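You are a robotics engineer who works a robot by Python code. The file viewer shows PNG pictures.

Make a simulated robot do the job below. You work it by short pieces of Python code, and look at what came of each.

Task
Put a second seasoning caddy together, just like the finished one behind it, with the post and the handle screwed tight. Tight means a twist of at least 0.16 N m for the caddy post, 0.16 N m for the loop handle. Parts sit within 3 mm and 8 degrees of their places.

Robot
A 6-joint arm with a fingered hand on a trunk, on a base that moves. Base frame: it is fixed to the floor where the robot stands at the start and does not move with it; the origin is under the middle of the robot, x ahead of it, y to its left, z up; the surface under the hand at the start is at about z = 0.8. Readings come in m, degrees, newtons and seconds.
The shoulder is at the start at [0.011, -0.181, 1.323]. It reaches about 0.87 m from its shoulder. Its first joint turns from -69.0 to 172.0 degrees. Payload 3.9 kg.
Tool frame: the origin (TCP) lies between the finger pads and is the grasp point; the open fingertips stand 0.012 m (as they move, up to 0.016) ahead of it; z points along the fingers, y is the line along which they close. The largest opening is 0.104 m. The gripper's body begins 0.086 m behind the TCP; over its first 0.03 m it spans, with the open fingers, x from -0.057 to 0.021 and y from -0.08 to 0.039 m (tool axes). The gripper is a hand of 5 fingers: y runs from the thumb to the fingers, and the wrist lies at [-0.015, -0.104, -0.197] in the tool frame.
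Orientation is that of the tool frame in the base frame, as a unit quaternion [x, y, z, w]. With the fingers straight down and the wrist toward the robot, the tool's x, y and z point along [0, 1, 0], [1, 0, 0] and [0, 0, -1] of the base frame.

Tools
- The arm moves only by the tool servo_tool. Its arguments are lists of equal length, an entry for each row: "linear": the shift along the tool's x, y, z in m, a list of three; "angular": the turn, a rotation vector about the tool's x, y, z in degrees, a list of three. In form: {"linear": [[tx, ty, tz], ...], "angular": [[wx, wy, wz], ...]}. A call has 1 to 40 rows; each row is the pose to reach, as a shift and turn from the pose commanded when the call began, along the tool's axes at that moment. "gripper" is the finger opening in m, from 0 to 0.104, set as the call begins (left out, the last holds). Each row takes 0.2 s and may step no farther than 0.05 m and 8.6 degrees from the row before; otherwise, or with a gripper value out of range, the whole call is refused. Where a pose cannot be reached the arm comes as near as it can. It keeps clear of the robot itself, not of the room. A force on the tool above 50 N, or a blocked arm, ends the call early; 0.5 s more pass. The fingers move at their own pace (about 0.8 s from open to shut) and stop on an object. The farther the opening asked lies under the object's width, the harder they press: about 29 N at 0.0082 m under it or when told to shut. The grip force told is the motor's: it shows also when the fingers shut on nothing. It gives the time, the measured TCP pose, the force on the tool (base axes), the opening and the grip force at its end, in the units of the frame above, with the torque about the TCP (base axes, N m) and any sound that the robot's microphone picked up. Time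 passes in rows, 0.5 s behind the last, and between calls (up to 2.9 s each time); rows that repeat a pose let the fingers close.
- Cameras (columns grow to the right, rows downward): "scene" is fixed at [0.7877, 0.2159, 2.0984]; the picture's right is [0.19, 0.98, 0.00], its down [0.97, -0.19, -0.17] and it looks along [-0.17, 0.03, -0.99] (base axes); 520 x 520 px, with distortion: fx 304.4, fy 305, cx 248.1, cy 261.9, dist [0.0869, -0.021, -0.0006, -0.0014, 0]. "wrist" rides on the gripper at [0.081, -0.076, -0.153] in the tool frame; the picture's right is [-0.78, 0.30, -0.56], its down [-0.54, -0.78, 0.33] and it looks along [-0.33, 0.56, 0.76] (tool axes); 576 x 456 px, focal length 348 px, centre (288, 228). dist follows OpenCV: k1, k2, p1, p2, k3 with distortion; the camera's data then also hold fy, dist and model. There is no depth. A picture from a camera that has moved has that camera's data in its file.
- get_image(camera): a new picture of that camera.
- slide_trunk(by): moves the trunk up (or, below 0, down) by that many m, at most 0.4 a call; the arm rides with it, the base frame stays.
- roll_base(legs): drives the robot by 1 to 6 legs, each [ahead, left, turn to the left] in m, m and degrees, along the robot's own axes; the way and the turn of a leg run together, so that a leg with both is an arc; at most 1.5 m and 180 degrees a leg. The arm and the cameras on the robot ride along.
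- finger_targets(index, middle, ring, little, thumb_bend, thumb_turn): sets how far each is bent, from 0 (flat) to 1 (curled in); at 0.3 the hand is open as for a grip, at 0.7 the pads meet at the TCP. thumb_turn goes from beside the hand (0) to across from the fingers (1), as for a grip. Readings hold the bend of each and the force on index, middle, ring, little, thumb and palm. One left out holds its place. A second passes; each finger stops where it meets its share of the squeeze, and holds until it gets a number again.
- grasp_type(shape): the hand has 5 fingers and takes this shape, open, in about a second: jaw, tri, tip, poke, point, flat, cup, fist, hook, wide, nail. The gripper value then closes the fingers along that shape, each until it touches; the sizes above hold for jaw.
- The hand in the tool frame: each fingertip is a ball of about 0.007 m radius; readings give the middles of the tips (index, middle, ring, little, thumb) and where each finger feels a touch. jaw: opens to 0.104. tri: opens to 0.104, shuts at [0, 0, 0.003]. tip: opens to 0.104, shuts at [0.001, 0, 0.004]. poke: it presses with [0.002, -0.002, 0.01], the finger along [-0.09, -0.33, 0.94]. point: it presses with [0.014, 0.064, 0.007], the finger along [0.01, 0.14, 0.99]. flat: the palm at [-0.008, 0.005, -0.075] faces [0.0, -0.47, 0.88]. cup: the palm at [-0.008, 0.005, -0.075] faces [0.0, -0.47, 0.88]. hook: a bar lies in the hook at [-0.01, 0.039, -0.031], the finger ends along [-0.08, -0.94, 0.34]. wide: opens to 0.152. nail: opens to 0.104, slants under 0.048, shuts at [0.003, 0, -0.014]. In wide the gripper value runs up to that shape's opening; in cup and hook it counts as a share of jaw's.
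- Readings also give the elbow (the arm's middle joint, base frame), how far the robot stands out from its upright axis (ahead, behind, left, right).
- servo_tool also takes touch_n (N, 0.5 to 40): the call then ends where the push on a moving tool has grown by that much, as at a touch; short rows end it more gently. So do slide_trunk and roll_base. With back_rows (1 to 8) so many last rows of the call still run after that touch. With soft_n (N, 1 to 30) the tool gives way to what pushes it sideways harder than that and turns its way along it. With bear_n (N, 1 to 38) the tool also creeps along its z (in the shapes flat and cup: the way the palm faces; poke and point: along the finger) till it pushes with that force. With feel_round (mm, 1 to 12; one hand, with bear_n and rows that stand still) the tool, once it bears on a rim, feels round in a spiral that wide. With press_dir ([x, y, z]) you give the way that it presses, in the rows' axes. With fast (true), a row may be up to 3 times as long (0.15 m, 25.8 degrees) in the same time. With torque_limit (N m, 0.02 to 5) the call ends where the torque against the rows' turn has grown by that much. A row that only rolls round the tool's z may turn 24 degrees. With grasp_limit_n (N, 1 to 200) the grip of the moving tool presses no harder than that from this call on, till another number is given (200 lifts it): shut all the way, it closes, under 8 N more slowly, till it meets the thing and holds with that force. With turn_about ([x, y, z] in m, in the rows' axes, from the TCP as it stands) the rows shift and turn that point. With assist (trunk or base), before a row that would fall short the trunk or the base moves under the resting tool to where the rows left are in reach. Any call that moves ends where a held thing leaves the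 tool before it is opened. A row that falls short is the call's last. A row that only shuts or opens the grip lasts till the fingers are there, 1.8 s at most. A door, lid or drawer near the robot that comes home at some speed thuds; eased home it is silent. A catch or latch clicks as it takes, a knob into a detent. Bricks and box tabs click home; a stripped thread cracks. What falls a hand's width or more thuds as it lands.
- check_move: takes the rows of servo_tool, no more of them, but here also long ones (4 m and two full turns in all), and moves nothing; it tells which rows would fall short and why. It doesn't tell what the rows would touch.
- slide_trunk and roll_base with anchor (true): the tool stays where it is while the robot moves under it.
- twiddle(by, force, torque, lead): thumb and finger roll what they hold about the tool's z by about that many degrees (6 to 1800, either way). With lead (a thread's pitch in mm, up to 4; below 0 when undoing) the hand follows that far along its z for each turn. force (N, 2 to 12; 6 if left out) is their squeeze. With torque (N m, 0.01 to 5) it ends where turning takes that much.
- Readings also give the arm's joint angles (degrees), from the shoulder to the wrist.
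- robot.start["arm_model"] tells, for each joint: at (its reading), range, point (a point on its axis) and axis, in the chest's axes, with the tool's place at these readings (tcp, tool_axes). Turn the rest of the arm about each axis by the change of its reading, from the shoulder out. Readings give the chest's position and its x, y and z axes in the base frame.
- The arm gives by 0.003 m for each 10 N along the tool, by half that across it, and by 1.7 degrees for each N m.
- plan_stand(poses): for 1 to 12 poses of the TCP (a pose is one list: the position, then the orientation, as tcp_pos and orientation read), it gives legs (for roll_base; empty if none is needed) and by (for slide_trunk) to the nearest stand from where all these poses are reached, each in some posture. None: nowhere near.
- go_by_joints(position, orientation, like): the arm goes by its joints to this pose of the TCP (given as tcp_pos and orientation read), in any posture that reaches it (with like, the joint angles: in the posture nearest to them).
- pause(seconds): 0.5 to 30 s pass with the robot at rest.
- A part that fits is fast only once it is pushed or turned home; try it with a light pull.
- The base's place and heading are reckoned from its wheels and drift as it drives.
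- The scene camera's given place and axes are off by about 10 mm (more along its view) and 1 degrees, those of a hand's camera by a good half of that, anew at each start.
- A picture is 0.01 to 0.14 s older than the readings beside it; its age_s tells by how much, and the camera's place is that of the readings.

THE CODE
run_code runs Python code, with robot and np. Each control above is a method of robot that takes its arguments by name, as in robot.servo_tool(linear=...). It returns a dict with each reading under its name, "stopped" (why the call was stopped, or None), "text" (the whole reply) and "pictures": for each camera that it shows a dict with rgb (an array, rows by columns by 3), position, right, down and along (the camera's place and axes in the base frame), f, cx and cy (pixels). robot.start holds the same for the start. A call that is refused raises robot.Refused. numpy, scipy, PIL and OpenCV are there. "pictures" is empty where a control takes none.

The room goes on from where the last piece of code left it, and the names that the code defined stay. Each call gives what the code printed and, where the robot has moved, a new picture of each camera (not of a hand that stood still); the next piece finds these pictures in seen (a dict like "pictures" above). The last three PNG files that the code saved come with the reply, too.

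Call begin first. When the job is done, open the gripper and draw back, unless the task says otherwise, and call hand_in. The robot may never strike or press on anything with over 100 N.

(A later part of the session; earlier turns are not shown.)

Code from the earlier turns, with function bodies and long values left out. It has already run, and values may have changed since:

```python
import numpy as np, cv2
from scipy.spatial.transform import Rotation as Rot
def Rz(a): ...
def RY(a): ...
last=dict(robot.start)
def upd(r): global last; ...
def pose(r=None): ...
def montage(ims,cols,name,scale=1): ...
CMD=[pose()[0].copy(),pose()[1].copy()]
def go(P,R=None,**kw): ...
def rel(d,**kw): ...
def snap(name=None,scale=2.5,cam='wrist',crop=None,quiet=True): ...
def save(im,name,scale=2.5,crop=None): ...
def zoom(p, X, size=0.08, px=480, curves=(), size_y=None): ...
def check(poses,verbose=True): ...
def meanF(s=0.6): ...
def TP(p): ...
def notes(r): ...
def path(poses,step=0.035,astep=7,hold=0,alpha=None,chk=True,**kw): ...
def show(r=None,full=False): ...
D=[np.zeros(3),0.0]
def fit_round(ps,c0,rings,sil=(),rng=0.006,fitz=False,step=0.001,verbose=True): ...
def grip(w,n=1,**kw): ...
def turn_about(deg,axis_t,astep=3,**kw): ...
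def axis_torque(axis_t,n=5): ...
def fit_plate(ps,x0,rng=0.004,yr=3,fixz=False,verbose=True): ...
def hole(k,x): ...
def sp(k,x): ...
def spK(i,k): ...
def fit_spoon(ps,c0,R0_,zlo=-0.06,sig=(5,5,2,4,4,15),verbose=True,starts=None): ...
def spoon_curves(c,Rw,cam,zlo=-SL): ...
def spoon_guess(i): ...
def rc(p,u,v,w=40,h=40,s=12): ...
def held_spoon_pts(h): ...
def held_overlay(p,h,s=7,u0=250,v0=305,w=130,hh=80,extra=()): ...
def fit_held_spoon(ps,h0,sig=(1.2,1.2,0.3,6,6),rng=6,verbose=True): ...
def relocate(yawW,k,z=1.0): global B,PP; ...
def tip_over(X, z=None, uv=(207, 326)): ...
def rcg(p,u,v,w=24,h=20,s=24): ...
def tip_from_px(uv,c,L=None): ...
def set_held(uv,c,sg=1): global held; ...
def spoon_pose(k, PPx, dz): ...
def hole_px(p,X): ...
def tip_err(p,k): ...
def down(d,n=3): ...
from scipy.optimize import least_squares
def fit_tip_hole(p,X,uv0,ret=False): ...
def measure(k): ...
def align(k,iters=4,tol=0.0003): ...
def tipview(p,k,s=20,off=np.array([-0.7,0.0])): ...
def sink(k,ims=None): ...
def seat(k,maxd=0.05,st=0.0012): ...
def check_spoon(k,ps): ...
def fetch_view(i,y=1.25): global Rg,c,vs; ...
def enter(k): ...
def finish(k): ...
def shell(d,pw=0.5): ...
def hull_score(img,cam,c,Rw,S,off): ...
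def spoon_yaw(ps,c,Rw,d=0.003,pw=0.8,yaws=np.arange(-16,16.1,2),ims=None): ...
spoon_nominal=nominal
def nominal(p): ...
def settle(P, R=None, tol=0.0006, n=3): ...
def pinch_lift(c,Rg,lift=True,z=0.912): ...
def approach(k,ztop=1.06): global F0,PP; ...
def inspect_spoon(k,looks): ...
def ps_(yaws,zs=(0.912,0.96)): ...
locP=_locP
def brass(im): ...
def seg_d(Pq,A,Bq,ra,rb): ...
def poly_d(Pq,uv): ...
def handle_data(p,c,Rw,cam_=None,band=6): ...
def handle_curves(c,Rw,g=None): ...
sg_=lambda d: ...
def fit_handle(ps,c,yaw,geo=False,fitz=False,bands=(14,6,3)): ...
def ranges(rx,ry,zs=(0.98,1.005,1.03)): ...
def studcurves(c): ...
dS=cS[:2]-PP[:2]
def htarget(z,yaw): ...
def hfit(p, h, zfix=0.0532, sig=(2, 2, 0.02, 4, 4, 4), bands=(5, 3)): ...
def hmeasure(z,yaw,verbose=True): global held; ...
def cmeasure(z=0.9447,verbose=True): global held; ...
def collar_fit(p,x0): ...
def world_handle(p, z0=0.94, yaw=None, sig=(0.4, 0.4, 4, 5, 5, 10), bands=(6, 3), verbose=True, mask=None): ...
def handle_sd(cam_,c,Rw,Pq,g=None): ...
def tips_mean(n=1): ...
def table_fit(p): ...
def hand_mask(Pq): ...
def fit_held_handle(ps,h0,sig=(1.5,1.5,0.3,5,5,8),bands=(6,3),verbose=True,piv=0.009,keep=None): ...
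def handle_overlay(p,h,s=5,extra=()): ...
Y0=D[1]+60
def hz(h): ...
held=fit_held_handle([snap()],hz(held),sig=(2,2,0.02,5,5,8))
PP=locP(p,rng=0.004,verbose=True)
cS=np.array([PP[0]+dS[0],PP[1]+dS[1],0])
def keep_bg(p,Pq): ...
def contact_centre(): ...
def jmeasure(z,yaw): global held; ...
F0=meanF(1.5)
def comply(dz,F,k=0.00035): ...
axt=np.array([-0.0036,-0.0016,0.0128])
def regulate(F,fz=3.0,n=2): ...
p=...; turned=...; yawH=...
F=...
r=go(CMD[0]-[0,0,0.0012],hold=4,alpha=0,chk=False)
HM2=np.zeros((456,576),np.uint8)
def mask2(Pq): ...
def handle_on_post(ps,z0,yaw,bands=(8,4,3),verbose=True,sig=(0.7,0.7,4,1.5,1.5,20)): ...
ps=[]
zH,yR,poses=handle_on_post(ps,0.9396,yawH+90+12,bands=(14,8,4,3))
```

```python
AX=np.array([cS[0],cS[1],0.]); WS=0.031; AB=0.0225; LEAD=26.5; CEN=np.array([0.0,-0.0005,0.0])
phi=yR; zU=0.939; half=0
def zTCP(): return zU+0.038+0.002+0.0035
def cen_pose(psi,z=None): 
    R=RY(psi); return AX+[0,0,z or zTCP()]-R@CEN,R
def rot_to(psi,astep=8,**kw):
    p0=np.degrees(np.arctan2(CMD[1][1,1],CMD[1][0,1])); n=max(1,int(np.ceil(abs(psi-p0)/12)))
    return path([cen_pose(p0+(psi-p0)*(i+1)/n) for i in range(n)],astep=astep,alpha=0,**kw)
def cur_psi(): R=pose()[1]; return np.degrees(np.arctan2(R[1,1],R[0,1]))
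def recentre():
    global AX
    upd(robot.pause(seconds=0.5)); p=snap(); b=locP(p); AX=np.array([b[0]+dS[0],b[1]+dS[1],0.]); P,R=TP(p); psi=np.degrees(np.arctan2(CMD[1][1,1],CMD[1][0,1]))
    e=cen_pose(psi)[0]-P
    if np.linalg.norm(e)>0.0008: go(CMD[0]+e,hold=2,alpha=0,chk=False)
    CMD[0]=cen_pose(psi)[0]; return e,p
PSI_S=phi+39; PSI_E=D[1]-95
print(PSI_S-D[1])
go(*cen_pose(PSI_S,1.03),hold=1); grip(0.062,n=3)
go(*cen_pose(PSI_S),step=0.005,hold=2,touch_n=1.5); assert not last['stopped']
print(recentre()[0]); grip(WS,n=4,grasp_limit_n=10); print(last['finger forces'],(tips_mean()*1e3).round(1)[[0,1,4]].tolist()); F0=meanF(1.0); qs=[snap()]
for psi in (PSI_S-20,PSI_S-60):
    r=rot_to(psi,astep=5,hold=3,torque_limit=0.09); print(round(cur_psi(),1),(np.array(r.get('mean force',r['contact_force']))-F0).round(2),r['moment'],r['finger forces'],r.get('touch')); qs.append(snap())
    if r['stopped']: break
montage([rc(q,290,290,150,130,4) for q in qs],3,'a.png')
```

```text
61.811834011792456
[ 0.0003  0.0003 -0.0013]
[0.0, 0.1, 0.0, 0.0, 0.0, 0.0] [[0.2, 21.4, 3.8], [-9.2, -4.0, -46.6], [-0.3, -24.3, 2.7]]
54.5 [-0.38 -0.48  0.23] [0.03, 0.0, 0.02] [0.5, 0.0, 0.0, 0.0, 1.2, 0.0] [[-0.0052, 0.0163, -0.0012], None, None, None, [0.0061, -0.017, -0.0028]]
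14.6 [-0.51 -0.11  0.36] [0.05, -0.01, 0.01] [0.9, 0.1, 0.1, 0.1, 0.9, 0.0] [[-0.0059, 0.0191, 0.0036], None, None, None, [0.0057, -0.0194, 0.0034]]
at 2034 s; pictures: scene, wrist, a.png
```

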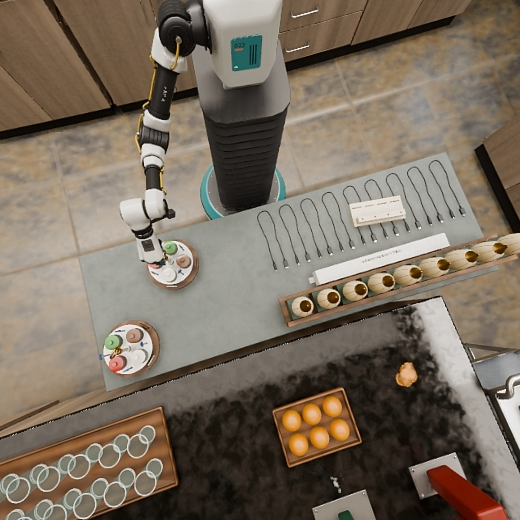

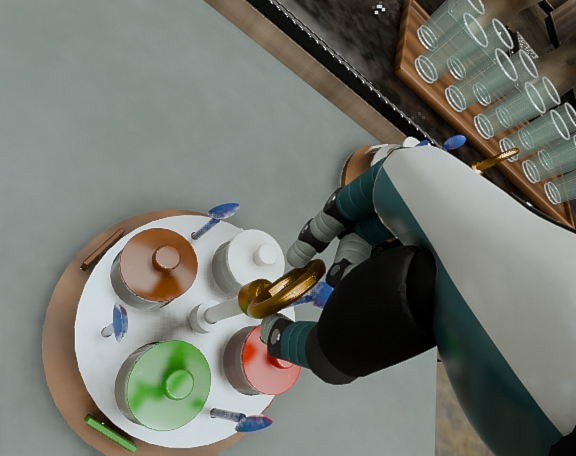

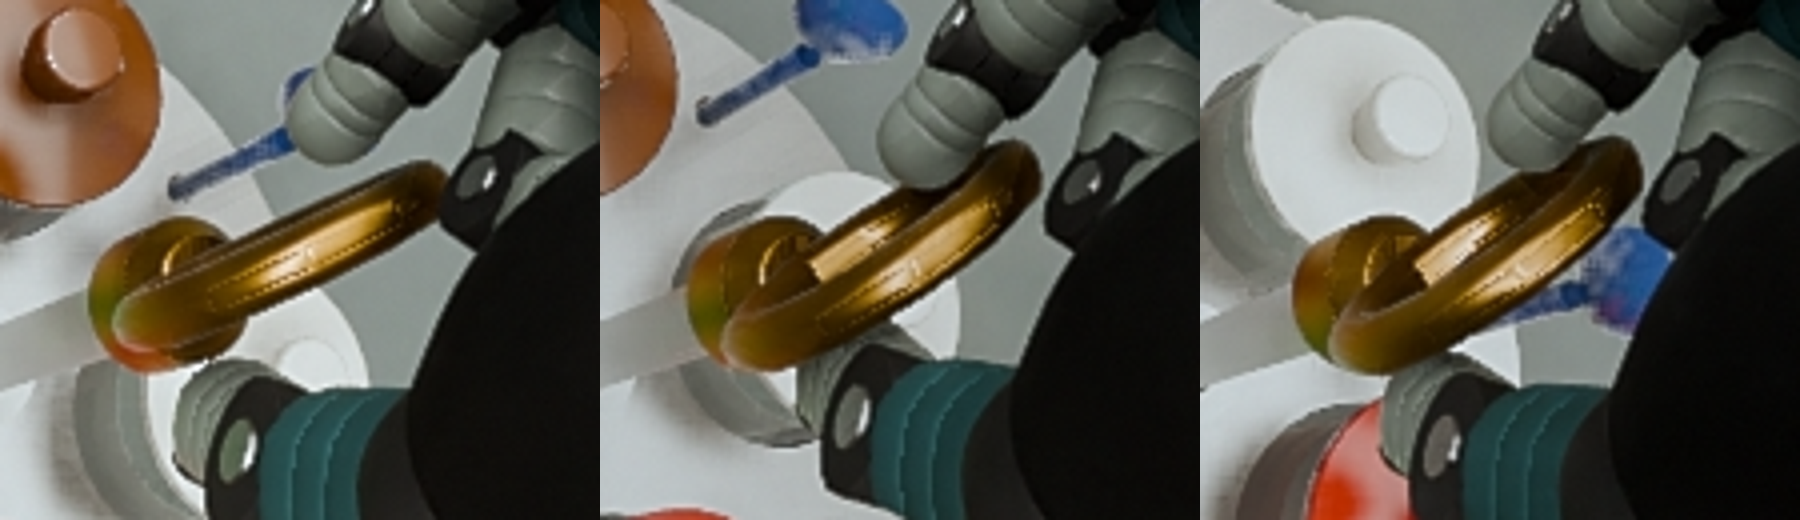

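```python
U=lambda a:np.array([np.cos(np.radians(a)),np.sin(np.radians(a)),0])
def finish_stroke():
    global phi,zU,half
    r=rot_to(PSI_E,astep=5,hold=2,torque_limit=0.09)
    print(' psi',round(cur_psi(),1),'F',(np.array(r.get('mean force',r['contact_force']))-F0).round(1),'ff',np.array(r['finger forces'])[[0,4]])
    if r['stopped']: return False
    extra=(PSI_E-LEAD)-(PSI_S-39-180); P0=CMD[0].copy()
    r=path([(P0+AB*(U(PSI_E-extra*(i+1)/8)-U(PSI_E)),CMD[1]) for i in range(8)],alpha=0,hold=2,touch_n=2.0)
    print(' nudge',round(extra,1),'F',(np.array(r.get('mean force',r['contact_force']))-F0).round(1),'ff',np.array(r['finger forces'])[[0,4]])
    if r['stopped']: return False
    half+=1; zU-=0.000625; return True
def back():
    go(*cen_pose(PSI_E+3),step=0.004,alpha=0); grip(0.064,n=3)
    rot_to(PSI_S,astep=8,hold=2,touch_n=1.5)
    assert not last['stopped']
def start_stroke():
    global F0
    e,p=recentre(); z,y,_=handle_on_post([p],zU,PSI_S-39,bands=(8,4,3),sig=(0.3,0.3,3,0.5,0.5,15))
    assert abs(y-(PSI_S-39))<9,'ring angle'
    grip(WS,n=4); F0=meanF(0.8); print(' ff before',last['finger forces']); return p
def mask2(Pq): return (HM2[Pq[:,1].astype(int),Pq[:,0].astype(int)]>0)
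if finish_stroke():
    back(); p=start_stroke(); save(rc(p,290,290,200,200,4),'a.png',1)
```

```text
psi -82.3 F [ 0.1  0.7 -0. ] ff [0.9 0.8]
  >> ['stopped in row 4: the held thing left the tool']
  [sync] dev 0.0110 0.4
 nudge 35.7 F [-0.4 -0.4  0.4] ff [0.2 0. ]
at 2041 s; pictures: scene, wrist
```

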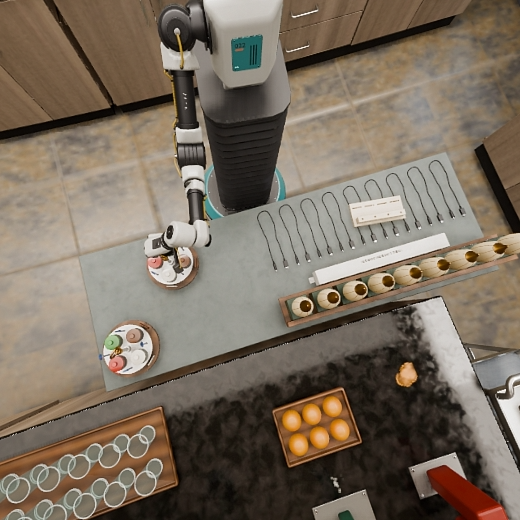

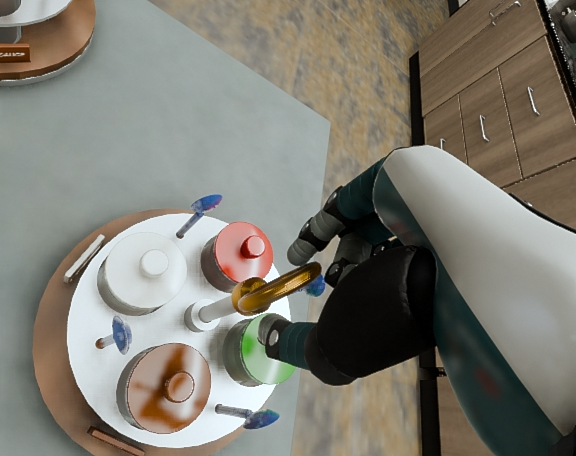

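```python
def left_only(r): return bool(r['stopped']) and 'left the tool' in r['text']
def nudge():
    global half,zU
    extra=(PSI_E-LEAD)-(PSI_S-39-180); P0,R0_=cen_pose(PSI_E); pts=[P0+AB*(U(PSI_E-extra*(i+1)/9)-U(PSI_E)) for i in range(9)]
    for t in range(4):
        j=int(np.argmin([np.linalg.norm(q-CMD[0]) for q in pts])); j=j if t or np.linalg.norm(CMD[0]-P0)>0.001 else 0
        r=path([(q,R0_) for q in pts[j:]],alpha=0,hold=2,touch_n=2.0)
        if not left_only(r): break
    print(' nudge',round(extra,1),'F',(np.array(r.get('mean force',r['contact_force']))-F0).round(1),'ff',np.array(r['finger forces'])[[0,4]])
    if r['stopped']: return False
    half+=1; zU-=0.000625; return True
def stroke():
    for t in range(5):
        r=rot_to(PSI_E,astep=5,hold=2,torque_limit=0.09)
        if not left_only(r): break
    print(' psi',round(cur_psi(),1),'F',(np.array(r.get('mean force',r['contact_force']))-F0).round(1),'ff',np.array(r['finger forces'])[[0,4]])
    if r['stopped']: return False
    return nudge()
if nudge():
    back(); p=start_stroke(); save(rc(p,290,290,200,200,4),'a.png',1)
```

```text
nudge 35.7 F [ 1.1 -0.4  0.6] ff [1.5 0. ]
underside z 0.9385 xy [-0.01  0.43] tilt [0.1 0. ] ring yaw 43.3 cost 7.8 [1251]
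 ff before [0.0, 0.0, 0.0, 0.1, 0.0, 0.0]
at 2055 s; pictures: scene, wrist, a.png
```

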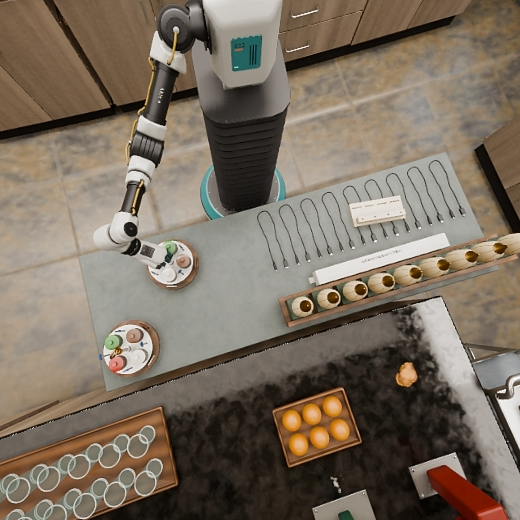

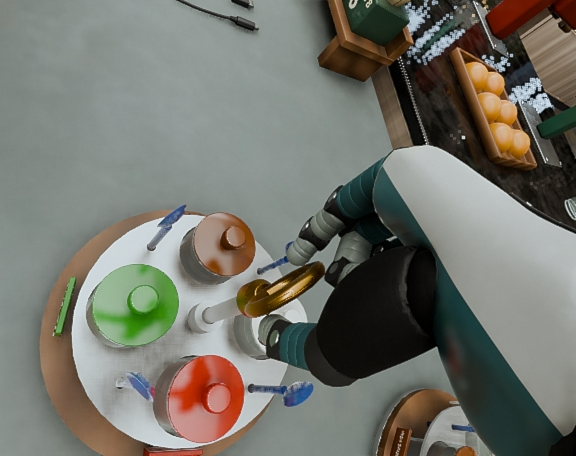

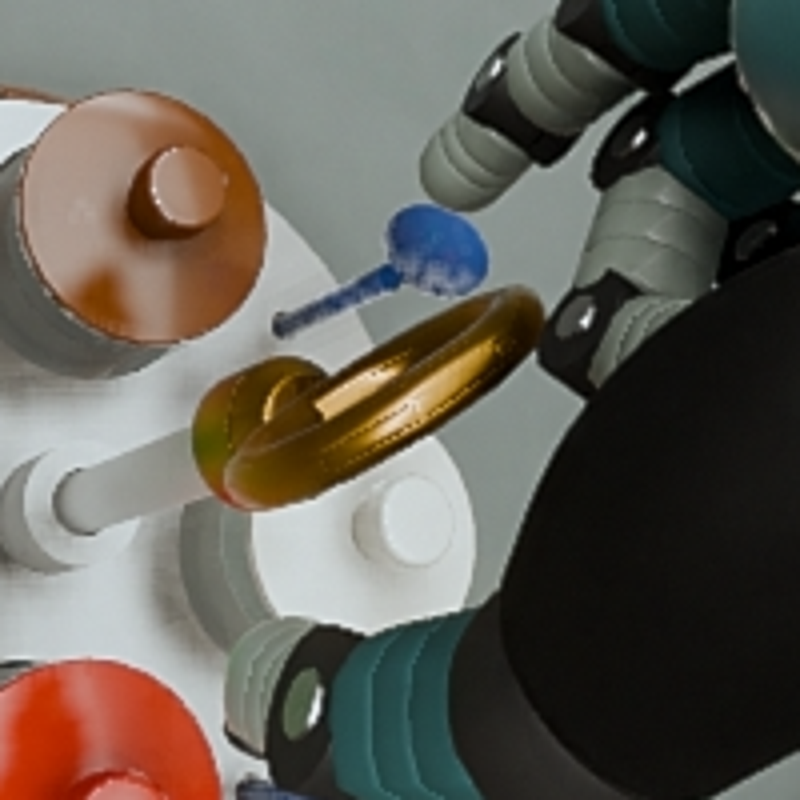

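```python
PSI_S=D[1]+68; LEAD=20.0
print(check([cen_pose(PSI_S)]))
for n in range(3):
    print('stroke',half+1)
    if not stroke(): print('ended early'); break
    back(); p=start_stroke()
print(half,zU,locP(p))
```

```text
True
stroke 2
Traceback (most recent call last):
  File "code227", line 5, in <module>
    if not stroke(): print('ended early'); break
           ~~~~~~^^
  File "code226", line 14, in stroke
    r=rot_to(PSI_E,astep=5,hold=2,torque_limit=0.09)
  File "code224", line 8, in rot_to
    return path([cen_pose(p0+(psi-p0)*(i+1)/n) for i in range(n)],astep=astep,alpha=0,**kw)
  File "code47", line 16, in path
    r=upd(robot.servo_tool(linear=L,angular=Aa,**kw))
          ~~~~~~~~~~~~~~~~^^^^^^^^^^^^^^^^^^^^^^^^^^
Refused: linear must be a list of 1 to 40 entries
at 2055 s; pictures: scene, wrist
```

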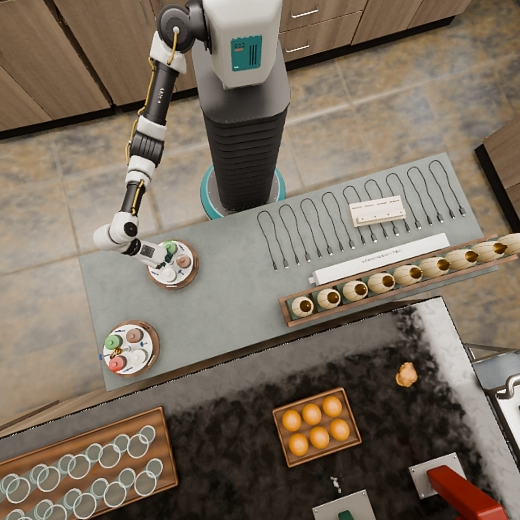

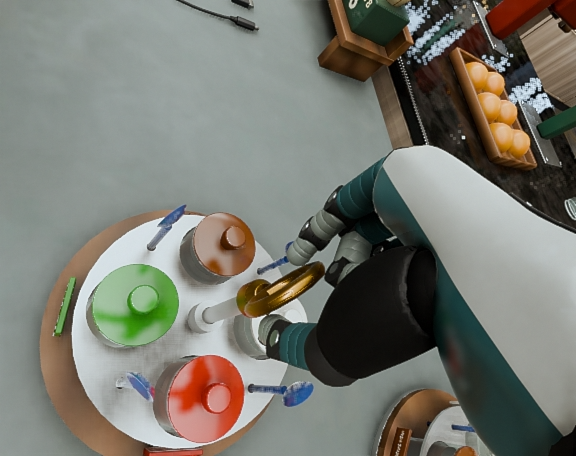

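```python
def rot_to(psi,astep=8,**kw):
    p0=np.degrees(np.arctan2(CMD[1][1,1],CMD[1][0,1])); n=max(1,int(np.ceil(abs(psi-p0)/astep)))
    return path([cen_pose(p0+(psi-p0)*(i+1)/n) for i in range(n)],astep=astep+0.3,alpha=0,**kw)
for n in range(3):
    print('stroke',half+1)
    if not stroke(): print('ended early'); break
    back(); p=start_stroke()
print(half,zU,locP(p))
```

```text
stroke 2
 psi -82.4 F [-1.6 -0.3  0.5] ff [0.4 1.3]
  >> ['stopped in row 4: the force on the tool changed by as much as was asked']
  [sync] dev 0.0117 0.4
 nudge 36.0 F [ 1.2 -0.2  0.6] ff [0.  0.1]
ended early
1 0.938375 [0.5969 0.0776 0.8516 2.9617]
at 2063 s; pictures: scene, wrist
```

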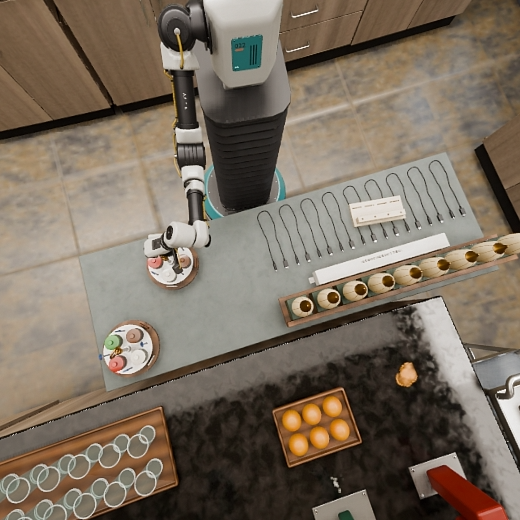

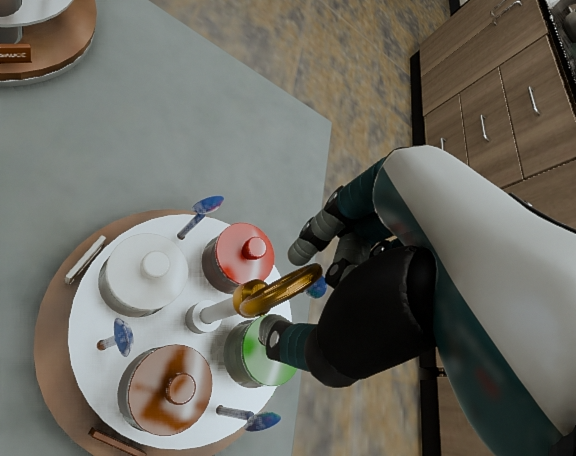

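```python
def nudge():
    global half,zU
    extra=(PSI_E-LEAD)-(PSI_S-39-180); P0,R0_=cen_pose(PSI_E); pts=[P0+AB*(U(PSI_E-extra*i/9)-U(PSI_E)) for i in range(10)]
    for t in range(4):
        j=min(9,1+int(np.argmin([np.linalg.norm(q-CMD[0]) for q in pts])))
        r=path([(q,R0_) for q in pts[j:]],alpha=0,hold=2,touch_n=2.0)
        if not r['stopped']: break
        if not left_only(r):
            F=meanF(0.6)-F0
            if np.linalg.norm(F)>2.2 or last['finger forces'][0]>2.2: print(' load',F,last['finger forces']); break
    print(' nudge',round(extra,1),'F',(np.array(r.get('mean force',r['contact_force']))-F0).round(1),'ff',np.array(r['finger forces'])[[0,4]])
    if r['stopped']: return False
    half+=1; zU-=0.000625; return True
if nudge():
    back(); p=start_stroke()
    for n in range(2):
        print('stroke',half+1)
        if not stroke(): print('ended early'); break
        back(); p=start_stroke()
print(half,zU,locP(p))
```

```text
nudge 36.0 F [ 1.1 -1.2  0.2] ff [1.6 0. ]
underside z 0.9379 xy [-0.02  0.27] tilt [0.1 0.1] ring yaw 41.4 cost 10.0 [1245]
 ff before [0.0, 0.1, 0.1, 0.1, 0.1, 0.0]
stroke 3
 psi -82.4 F [ 0.2 -0.  -0.2] ff [0.8 0.8]
 nudge 36.0 F [ 1.4 -1.  -0.3] ff [1.7 0.2]
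underside z 0.9370 xy [-0.13  0.38] tilt [-0. -0.] ring yaw 38.8 cost 7.5 [1145]
 ff before [0.1, 0.1, 0.0, 0.0, 0.0, 0.0]
stroke 4
 psi -82.4 F [-0.5  0.6 -0.3] ff [0.8 1. ]
  >> ['stopped in row 5: the force on the tool changed by as much as was asked']
  [sync] dev 0.0090 0.5
 nudge 36.0 F [ 1. -1.  0.] ff [1.5 0.1]
underside z 0.9362 xy [-0.01  0.36] tilt [0.1 0.1] ring yaw 43.1 cost 10.0 [1226]
 ff before [0.1, 0.0, 0.0, 0.0, 0.0, 0.0]
4 0.9365 [0.597  0.0776 0.8525 2.9666]
at 2119 s; pictures: scene, wrist
```

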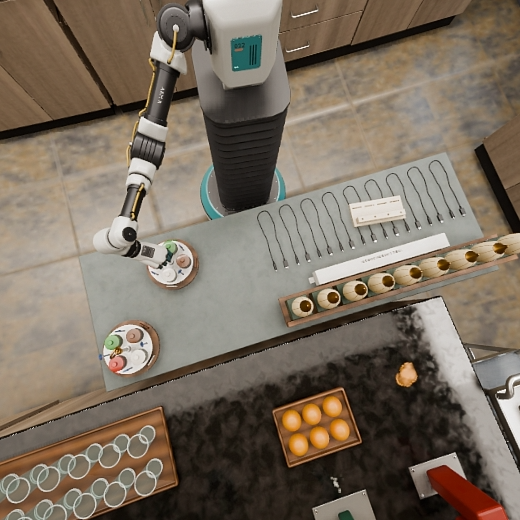

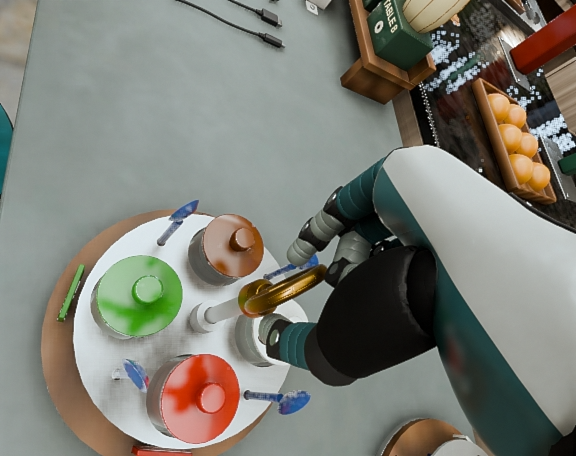

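```python
ended=False
for n in range(4):
    print('stroke',half+1)
    if not stroke(): print('ended early'); ended=True; break
    back(); p=start_stroke()
print(half,zU,ended); show(); print(last['finger forces'],last.get('touch'))
```

```text
stroke 5
 psi -82.1 F [-0.6 -0.3 -0.4] ff [0.8 0.7]
 nudge 36.0 F [ 0.2 -1.7 -0.3] ff [1.6 0. ]
underside z 0.9354 xy [-0.05  0.51] tilt [0. 0.] ring yaw 42.5 cost 9.5 [1166]
 ff before [0.1, 0.0, 0.0, 0.0, 0.1, 0.0]
stroke 6
 psi -82.3 F [-1.3 -0.1  0.5] ff [0.6 1. ]
  >> ['stopped in row 4: the force on the tool changed by as much as was asked']
  [sync] dev 0.0093 0.3
 nudge 36.0 F [ 1.2 -1.6  0.9] ff [1.9 0. ]
underside z 0.9350 xy [-0.06  0.59] tilt [0.  0.1] ring yaw 49.3 cost 10.8 [1331]
 ff before [0.0, 0.1, 0.0, 0.0, 0.0, 0.1]
stroke 7
 psi -82.3 F [ 0.5 -0.2 -0.1] ff [1.  0.7]
 nudge 36.0 F [ 0.8 -1.3  0.1] ff [1.6 0. ]
underside z 0.9346 xy [-0.1   0.16] tilt [-0. -0.] ring yaw 38.5 cost 6.4 [1127]
 ff before [0.0, 0.0, 0.0, 0.1, 0.1, 0.1]
stroke 8
  >> ['stopped in row 12: the torque grew by the amount asked']
  [sync] dev 0.0033 109.9
 psi 27.5 F [-0.2  0.6 -0.8] ff [2.7 1.6]
ended early
7 0.934625 True
t 2184.4 P [0.5964 0.0783 0.9799] rpy [-0.   0.5 27.5] F [-0.4, 0.6, -0.7] M [0.0, -0.02, 0.09] w 0.0285 g 1.7 q [22, 32, 0, 89, 41, -76, -15]
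[2.7, 0.1, 0.1, 0.0, 1.6, 0.1] [[-0.0038, 0.0187, 0.0003], None, None, None, [0.0044, -0.0175, 0.002]]
at 2184 s; pictures: scene, wrist
```

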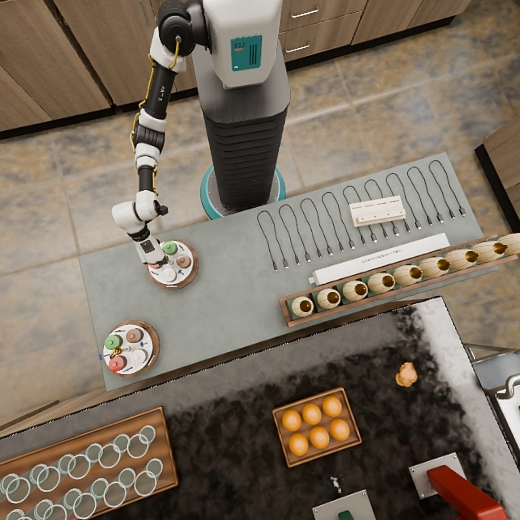

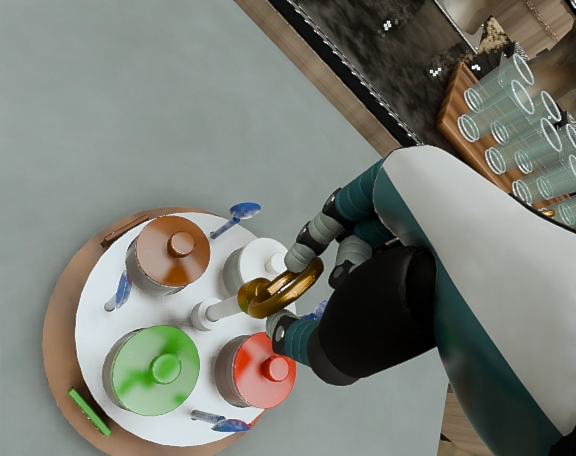

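```python
axt=np.array([0.0,-0.0005,0.004]); tq,F=axis_torque(axt,8); print('tq %.3f'%tq,F.round(2)); tot=0; log=[]
def tighten(step,n):
    global tot,F,tq
    if np.linalg.norm(F[:2])>0.9: go(CMD[0]+np.r_[np.clip(0.0003*F[:2],-0.0007,0.0007),0],hold=1,alpha=0,chk=False)
    turn_about(step,axt,chk=False); tot+=step; tq,F=axis_torque(axt,n); t=last.get('touch')
    print(tot,'tq %.3f'%tq,F.round(1),'ff',np.array(last['finger forces'])[[0,1,4]],'tips',(tips_mean()[[0,4]]*1e3).round(1).tolist(),'touch',None if not t else [t[0],t[4]],notes(last)); log.append((tot,tq))
for i in range(8):
    tighten(3,8)
    if tq>0.165 or np.linalg.norm(F)>4.5: break
p=snap(); print(locP(p)); save(rc(p,290,290,160,140,5),'a.png',1)
```

```text
tq 0.098 [-1.86  1.05  1.43]
3 tq 0.127 [-1.8 -0.9  1.2] ff [2.7 0.1 3.1] tips [[1.0, 17.7, 3.6], [-3.4, -23.1, 2.6]] touch [[-0.0054, 0.0205, 0.0038], [0.0029, -0.0182, 0.0026]] []
6 tq 0.146 [-1.8  0.4  1.7] ff [4.  0.  3.3] tips [[1.0, 17.7, 3.6], [-3.4, -23.1, 2.6]] touch [[-0.005, 0.0195, 0.0047], [0.0014, -0.0189, 0.0029]] []
9 tq 0.181 [-1.7  2.4  2. ] ff [5.5 0.  3.1] tips [[1.0, 17.7, 3.6], [-3.8, -22.0, 3.0]] touch [[-0.005, 0.0202, 0.0043], [0.0019, -0.0185, 0.0027]] []
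[0.5978 0.077  0.8521 3.0433]
at 2205 s; pictures: scene, wrist, a.png
```

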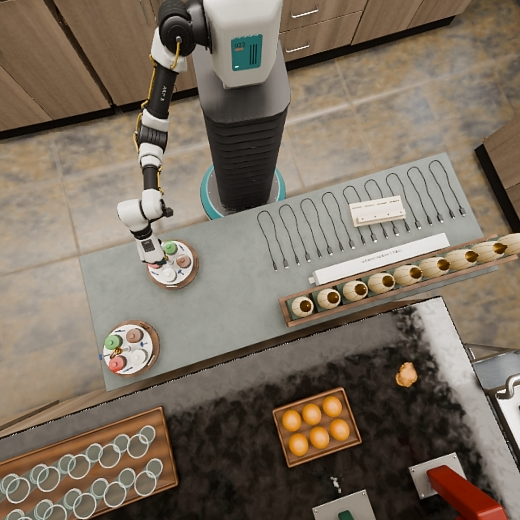

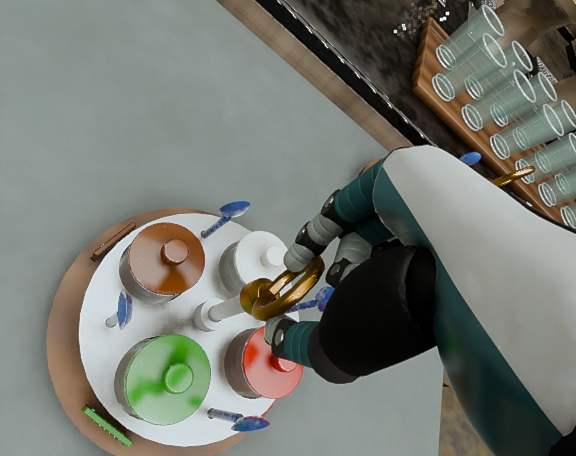

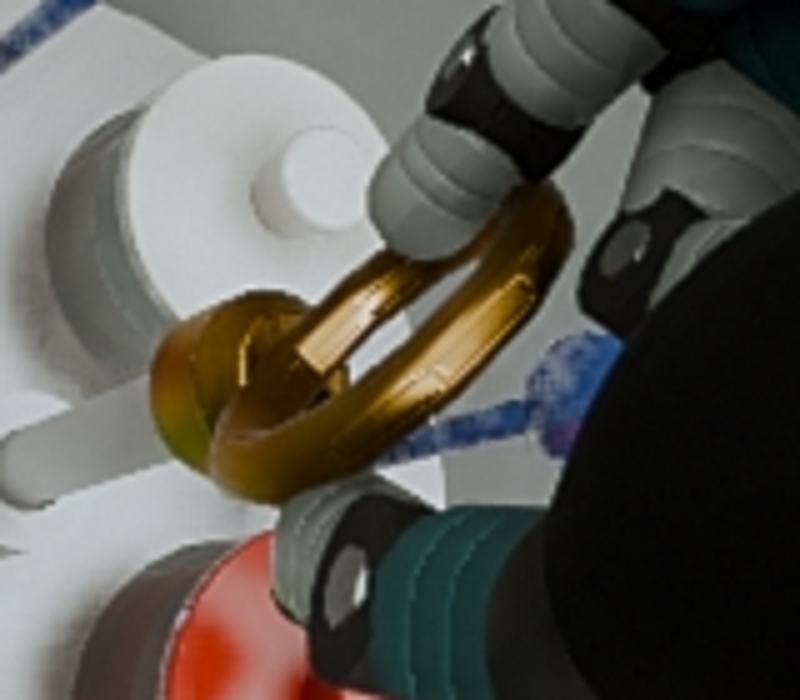

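```python
def null_side(n=5,tol=1.0):
    for _ in range(n):
        F=meanF(1.0)
        if np.linalg.norm(F)<tol*1.3 and np.linalg.norm(F[:2])<tol: break
        go(CMD[0]+np.clip(0.00022*F,-0.0006,0.0006)*(np.abs(F)>0.4),hold=1,alpha=0,chk=False)
    print('  side',meanF(0.8).round(1),np.array(last['finger forces'])[[0,4]])
null_side(); tq,F=axis_torque(axt,10); print('tq %.3f'%tq,F.round(1))
for i in range(7):
    if tq>0.205: break
    F=F*0; tighten(2,4); null_side(3,1.3); tq,F=axis_torque(axt,10); print('   tq %.3f'%tq,F.round(1))
    if np.linalg.norm(F)>4.5: break
tq,F=axis_torque(axt,20); print('final tq %.3f'%tq,F.round(2),last['finger forces'],last.get('touch'))
p=snap(); print(locP(p)); save(rc(p,290,290,160,140,5),'a.png',1)
```

```text
side [-0.9 -0.1 -0.1] [3.3 3.3]
tq 0.140 [-1.2 -0.1  0. ]
11 tq 0.157 [-0.7 -0.3  0.1] ff [3.9 0.1 4. ] tips [[1.0, 17.7, 3.6], [-3.9, -22.1, 3.7]] touch [[-0.0049, 0.0211, 0.0042], [0.0006, -0.0192, 0.0025]] []
  side [-0.6 -0.2 -0.1] [3.8 4. ]
   tq 0.177 [-0.8 -0.2  0.1]
13 tq 0.180 [-0.5  0.   0.1] ff [4.6 0.  4. ] tips [[1.0, 17.7, 3.6], [-3.9, -22.1, 3.7]] touch [[-0.0045, 0.0209, 0.0037], [0.0008, -0.019, 0.003]] []
  side [-0.6  0.1 -0. ] [4.5 4. ]
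   tq 0.180 [-0.5 -0.1  0.1]
15 tq 0.187 [-0.1 -0.3  1.2] ff [4.7 0.  4.3] tips [[1.3, 18.7, 3.9], [-4.9, -21.6, 2.6]] touch [[-0.0039, 0.0219, 0.0033], [-0.0005, -0.0175, 0.0034]] []
  side [-0.5 -0.2  0.2] [3.9 3.9]
   tq 0.161 [-0.4 -0.3 -0. ]
17 tq 0.193 [-0.5  0.4 -0.2] ff [5.  0.  4.4] tips [[1.3, 18.7, 3.9], [-5.7, -22.3, 2.8]] touch [[-0.0043, 0.0224, 0.0042], [0.0, -0.0175, 0.0024]] []
  side [-0.4  0.7 -0.1] [5.  4.5]
   tq 0.197 [-0.6  0.5 -0.2]
19 tq 0.198 [-1.   0.4 -0.4] ff [5.3 0.  4.5] tips [[1.3, 18.7, 3.9], [-4.4, -22.5, 3.5]] touch [[-0.0042, 0.0217, 0.0044], [-0.0005, -0.0184, 0.0036]] []
  side [-1.   0.8 -0.1] [5.3 4.5]
   tq 0.182 [-1.1  0.5 -0.3]
21 tq 0.213 [-1.3  1.1 -0.7] ff [5.4 0.  4.5] tips [[1.1, 18.9, 4.5], [-4.4, -22.5, 3.5]] touch [[-0.004, 0.0219, 0.0039], [-0.0015, -0.0192, 0.0038]] []
  side [-0.8  0.7 -0. ] [5.4 4.5]
   tq 0.191 [-1.1  0.6 -0.1]
23 tq 0.259 [-1.9  2.2 -0.1] ff [7.2 0.1 4.8] tips [[1.2, 18.4, 4.4], [-4.4, -22.5, 3.5]] touch [[-0.0034, 0.0224, 0.005], [-0.0004, -0.019, 0.0038]] []
  side [-0.9  0.3 -0.1] [4.7 4.2]
   tq 0.182 [-1.2  0.5 -0.1]
final tq 0.185 [-1.1   0.38 -0.06] [4.5, 0.0, 0.0, 0.1, 4.0, 0.1] [[-0.0037, 0.0228, 0.0038], None, None, None, [-0.0011, -0.0187, 0.0046]]
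[0.5979 0.0778 0.8522 2.5188]
at 2300 s; pictures: scene, wrist, a.png
```

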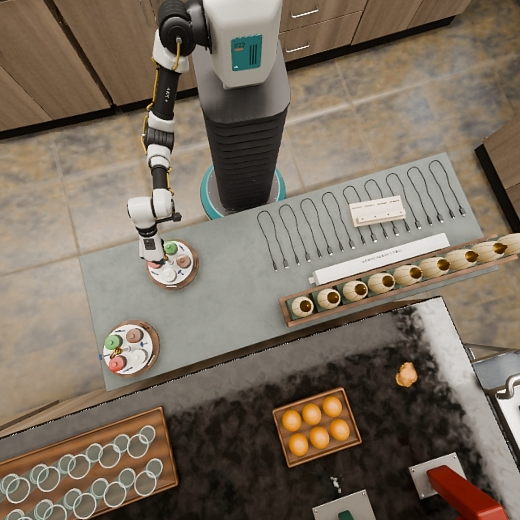

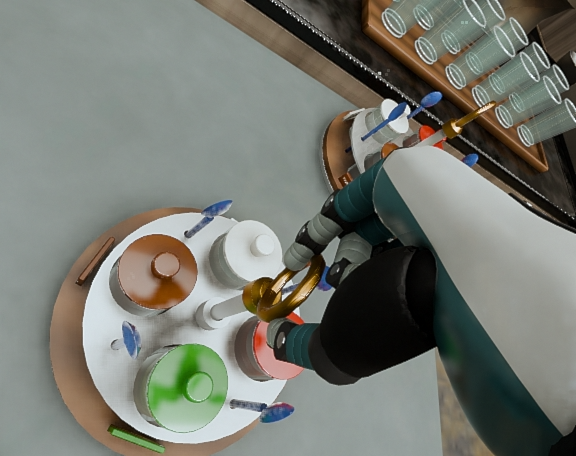

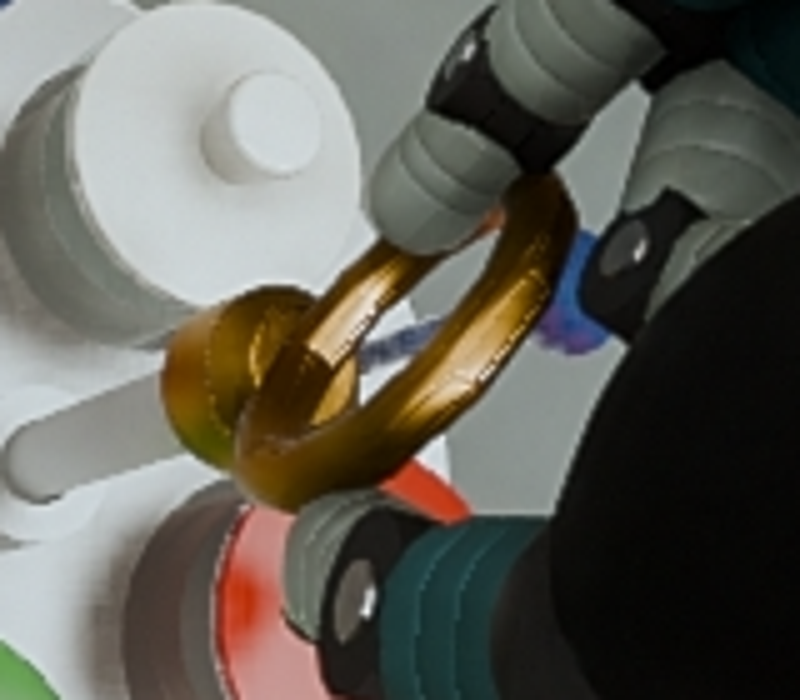

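```python
for s in (-5,-5,-5):
    turn_about(s,axt,astep=2.5,chk=False,hold=3); print(last.get('mean force'),last['finger forces'],last['moment'])
    if max(last['finger forces'])<0.4: break
    null_side(2,1.2)
grip(0.04,n=3); print(meanF(),last['finger forces']); grip(0.066,n=3); print(meanF(),last['finger forces'])
print('zero of the torque reading',axis_torque(axt,16))
rel([0,0,0.055],step=0.005,touch_n=1.5); assert not last['stopped']
ps=[]
for yaw,dx,dy in ((10,-0.02,-0.05),(45,-0.03,-0.05),(-25,-0.01,-0.045),(-65,0.0,-0.04)):
    go(np.array([cS[0],cS[1],1.035])+Rz(D[1]+yaw)@[dx,dy,0],RY(D[1]+yaw),hold=3); ps.append(snap())
PP=fit_plate(ps,PP)
zH,yR,poses=handle_on_post(ps,0.934,-8,bands=(14,8,4,3))
montage([zoom(q,[PP[0],PP[1],0.89],0.26,700) for q in ps],2,'a.png')
montage([zoom(q,c+[0,0,0.025],0.09,400,curves=handle_curves(c,R)) for q,(c,R) in zip(ps,poses)],4,'b.png')
```

```text
[-0.65, -0.13, -0.14] [2.0, 0.1, 0.1, 0.0, 2.3, 0.0] [-0.03, 0.02, 0.09]
  side [-0.2 -0.3 -0. ] [1.8 2.4]
[-0.51, -1.0, -0.23] [0.0, 0.0, 0.0, 0.1, 1.6, 0.1] [0.03, -0.04, 0.05]
  side [-0.7 -1.4 -0.3] [0.1 1.3]
[-0.36, -0.3, -0.07] [0.1, 0.0, 0.0, 0.1, 0.0, 0.0] [0.0, -0.02, 0.01]
[ 0.13  0.52 -0.07] [0.0, 0.0, 0.0, 0.0, 0.0, 0.0]
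[0.11 0.3  0.09] [0.1, 0.0, 0.0, 0.0, 0.0, 0.1]
zero of the torque reading (np.float64(0.0024281841015896676), array([ 0.0625, -0.12  ,  0.0344]))
plate [0.5972 0.0778 0.8519 2.539 ] score 6.4
underside z 0.9350 xy [-0.09  0.29] tilt [-0.2  0.4] ring yaw -8.3 cost 50.7 [1066, 1423, 1153, 1035]
at 2331 s; pictures: scene, wrist, a.png, b.png
```

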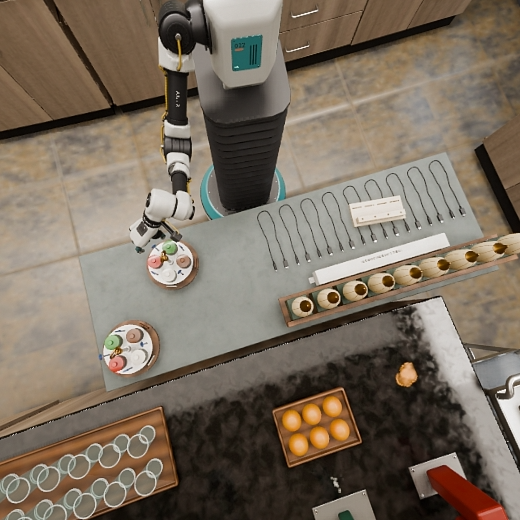

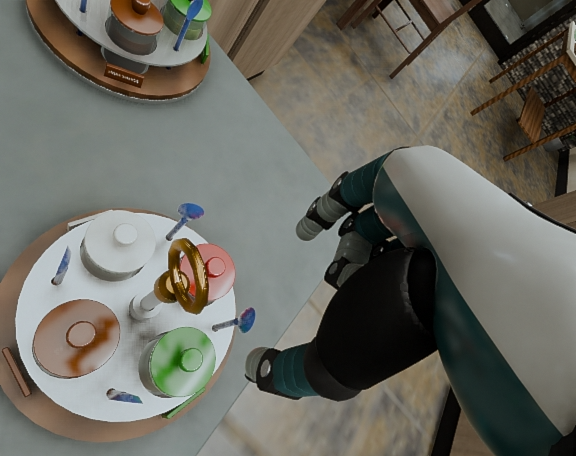

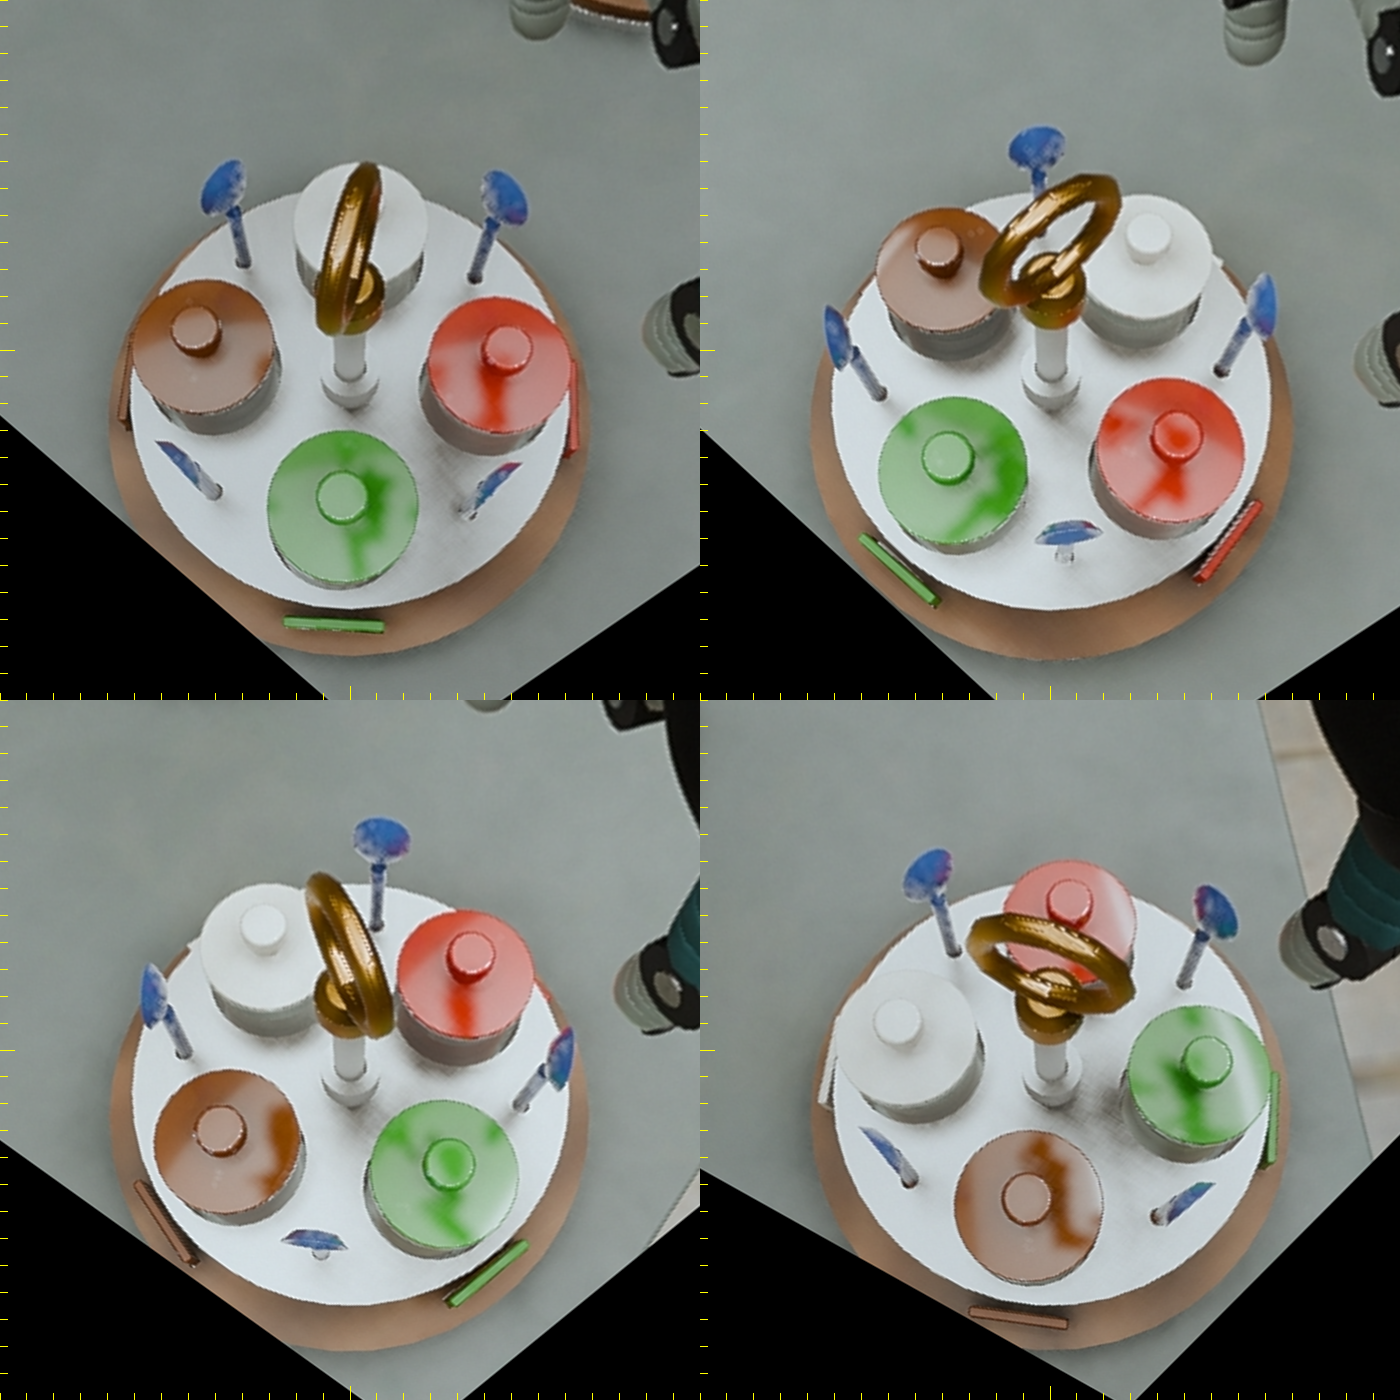

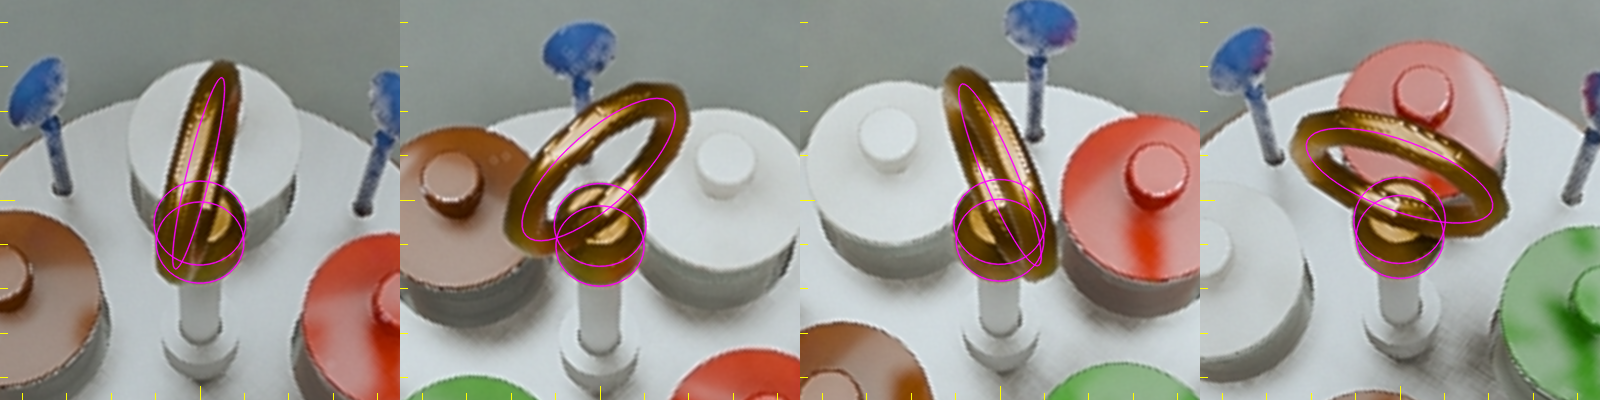

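```python
ims=[]
for k in range(4):
    c0=sp(k,PP)+[0,0,0.062]; c,Rw=fit_spoon(ps,c0,Rz(PP[3]+135+90*k),zlo=-0.05,verbose=False); Rn=spoon_nominal(k,PP,c,Rw); im=[]
    y=spoon_yaw(ps,c,Rn,0.0045,ims=im); ims+=im
    print(k,'bowl off',((c-c0)*1e3).round(1),'tilt %.1f'%np.degrees(np.arccos(Rw[2,2])),'yaw %.1f'%y[0],[float(v) for v in y[1]])
montage(ims,4,'a.png',0.8)
for k in range(4):
    h=hole(k,PP); o=fit_round(ps,[h[0],h[1],0.884],[(0.0238,0.0),(0.008,0.019)],rng=0.002,fitz=True,verbose=False); print('lid',k,((o-[h[0],h[1],0.884])*1e3).round(1))
print([n for n in ('tagcurves','base_yaw','LC','JC') if n in globals()])
```

```text
0 bowl off [-1.5 -2.5  1.1] tilt 1.6 yaw 3.8 [12.0, 4.0, 4.0, 4.0]
1 bowl off [-0.2  1.2 -0.7] tilt 1.0 yaw 2.9 [2.0, 4.0, 2.0, 4.0]
2 bowl off [0. 0. 1.] tilt 0.4 yaw 2.6 [4.0, 4.0, 2.0, -2.0]
3 bowl off [ 1.1 -0.1  0.4] tilt 0.9 yaw 4.5 [2.0, 2.0, 2.0, 8.0]
lid 0 [-0.8  0.4 -1.7]
lid 1 [-0.2 -0.3 -0.8]
lid 2 [-0.6 -1.9  0.4]
lid 3 [ 1.4 -0.5 -2.4]
['tagcurves', 'base_yaw', 'LC', 'JC']
at 2331 s; pictures: a.png
```

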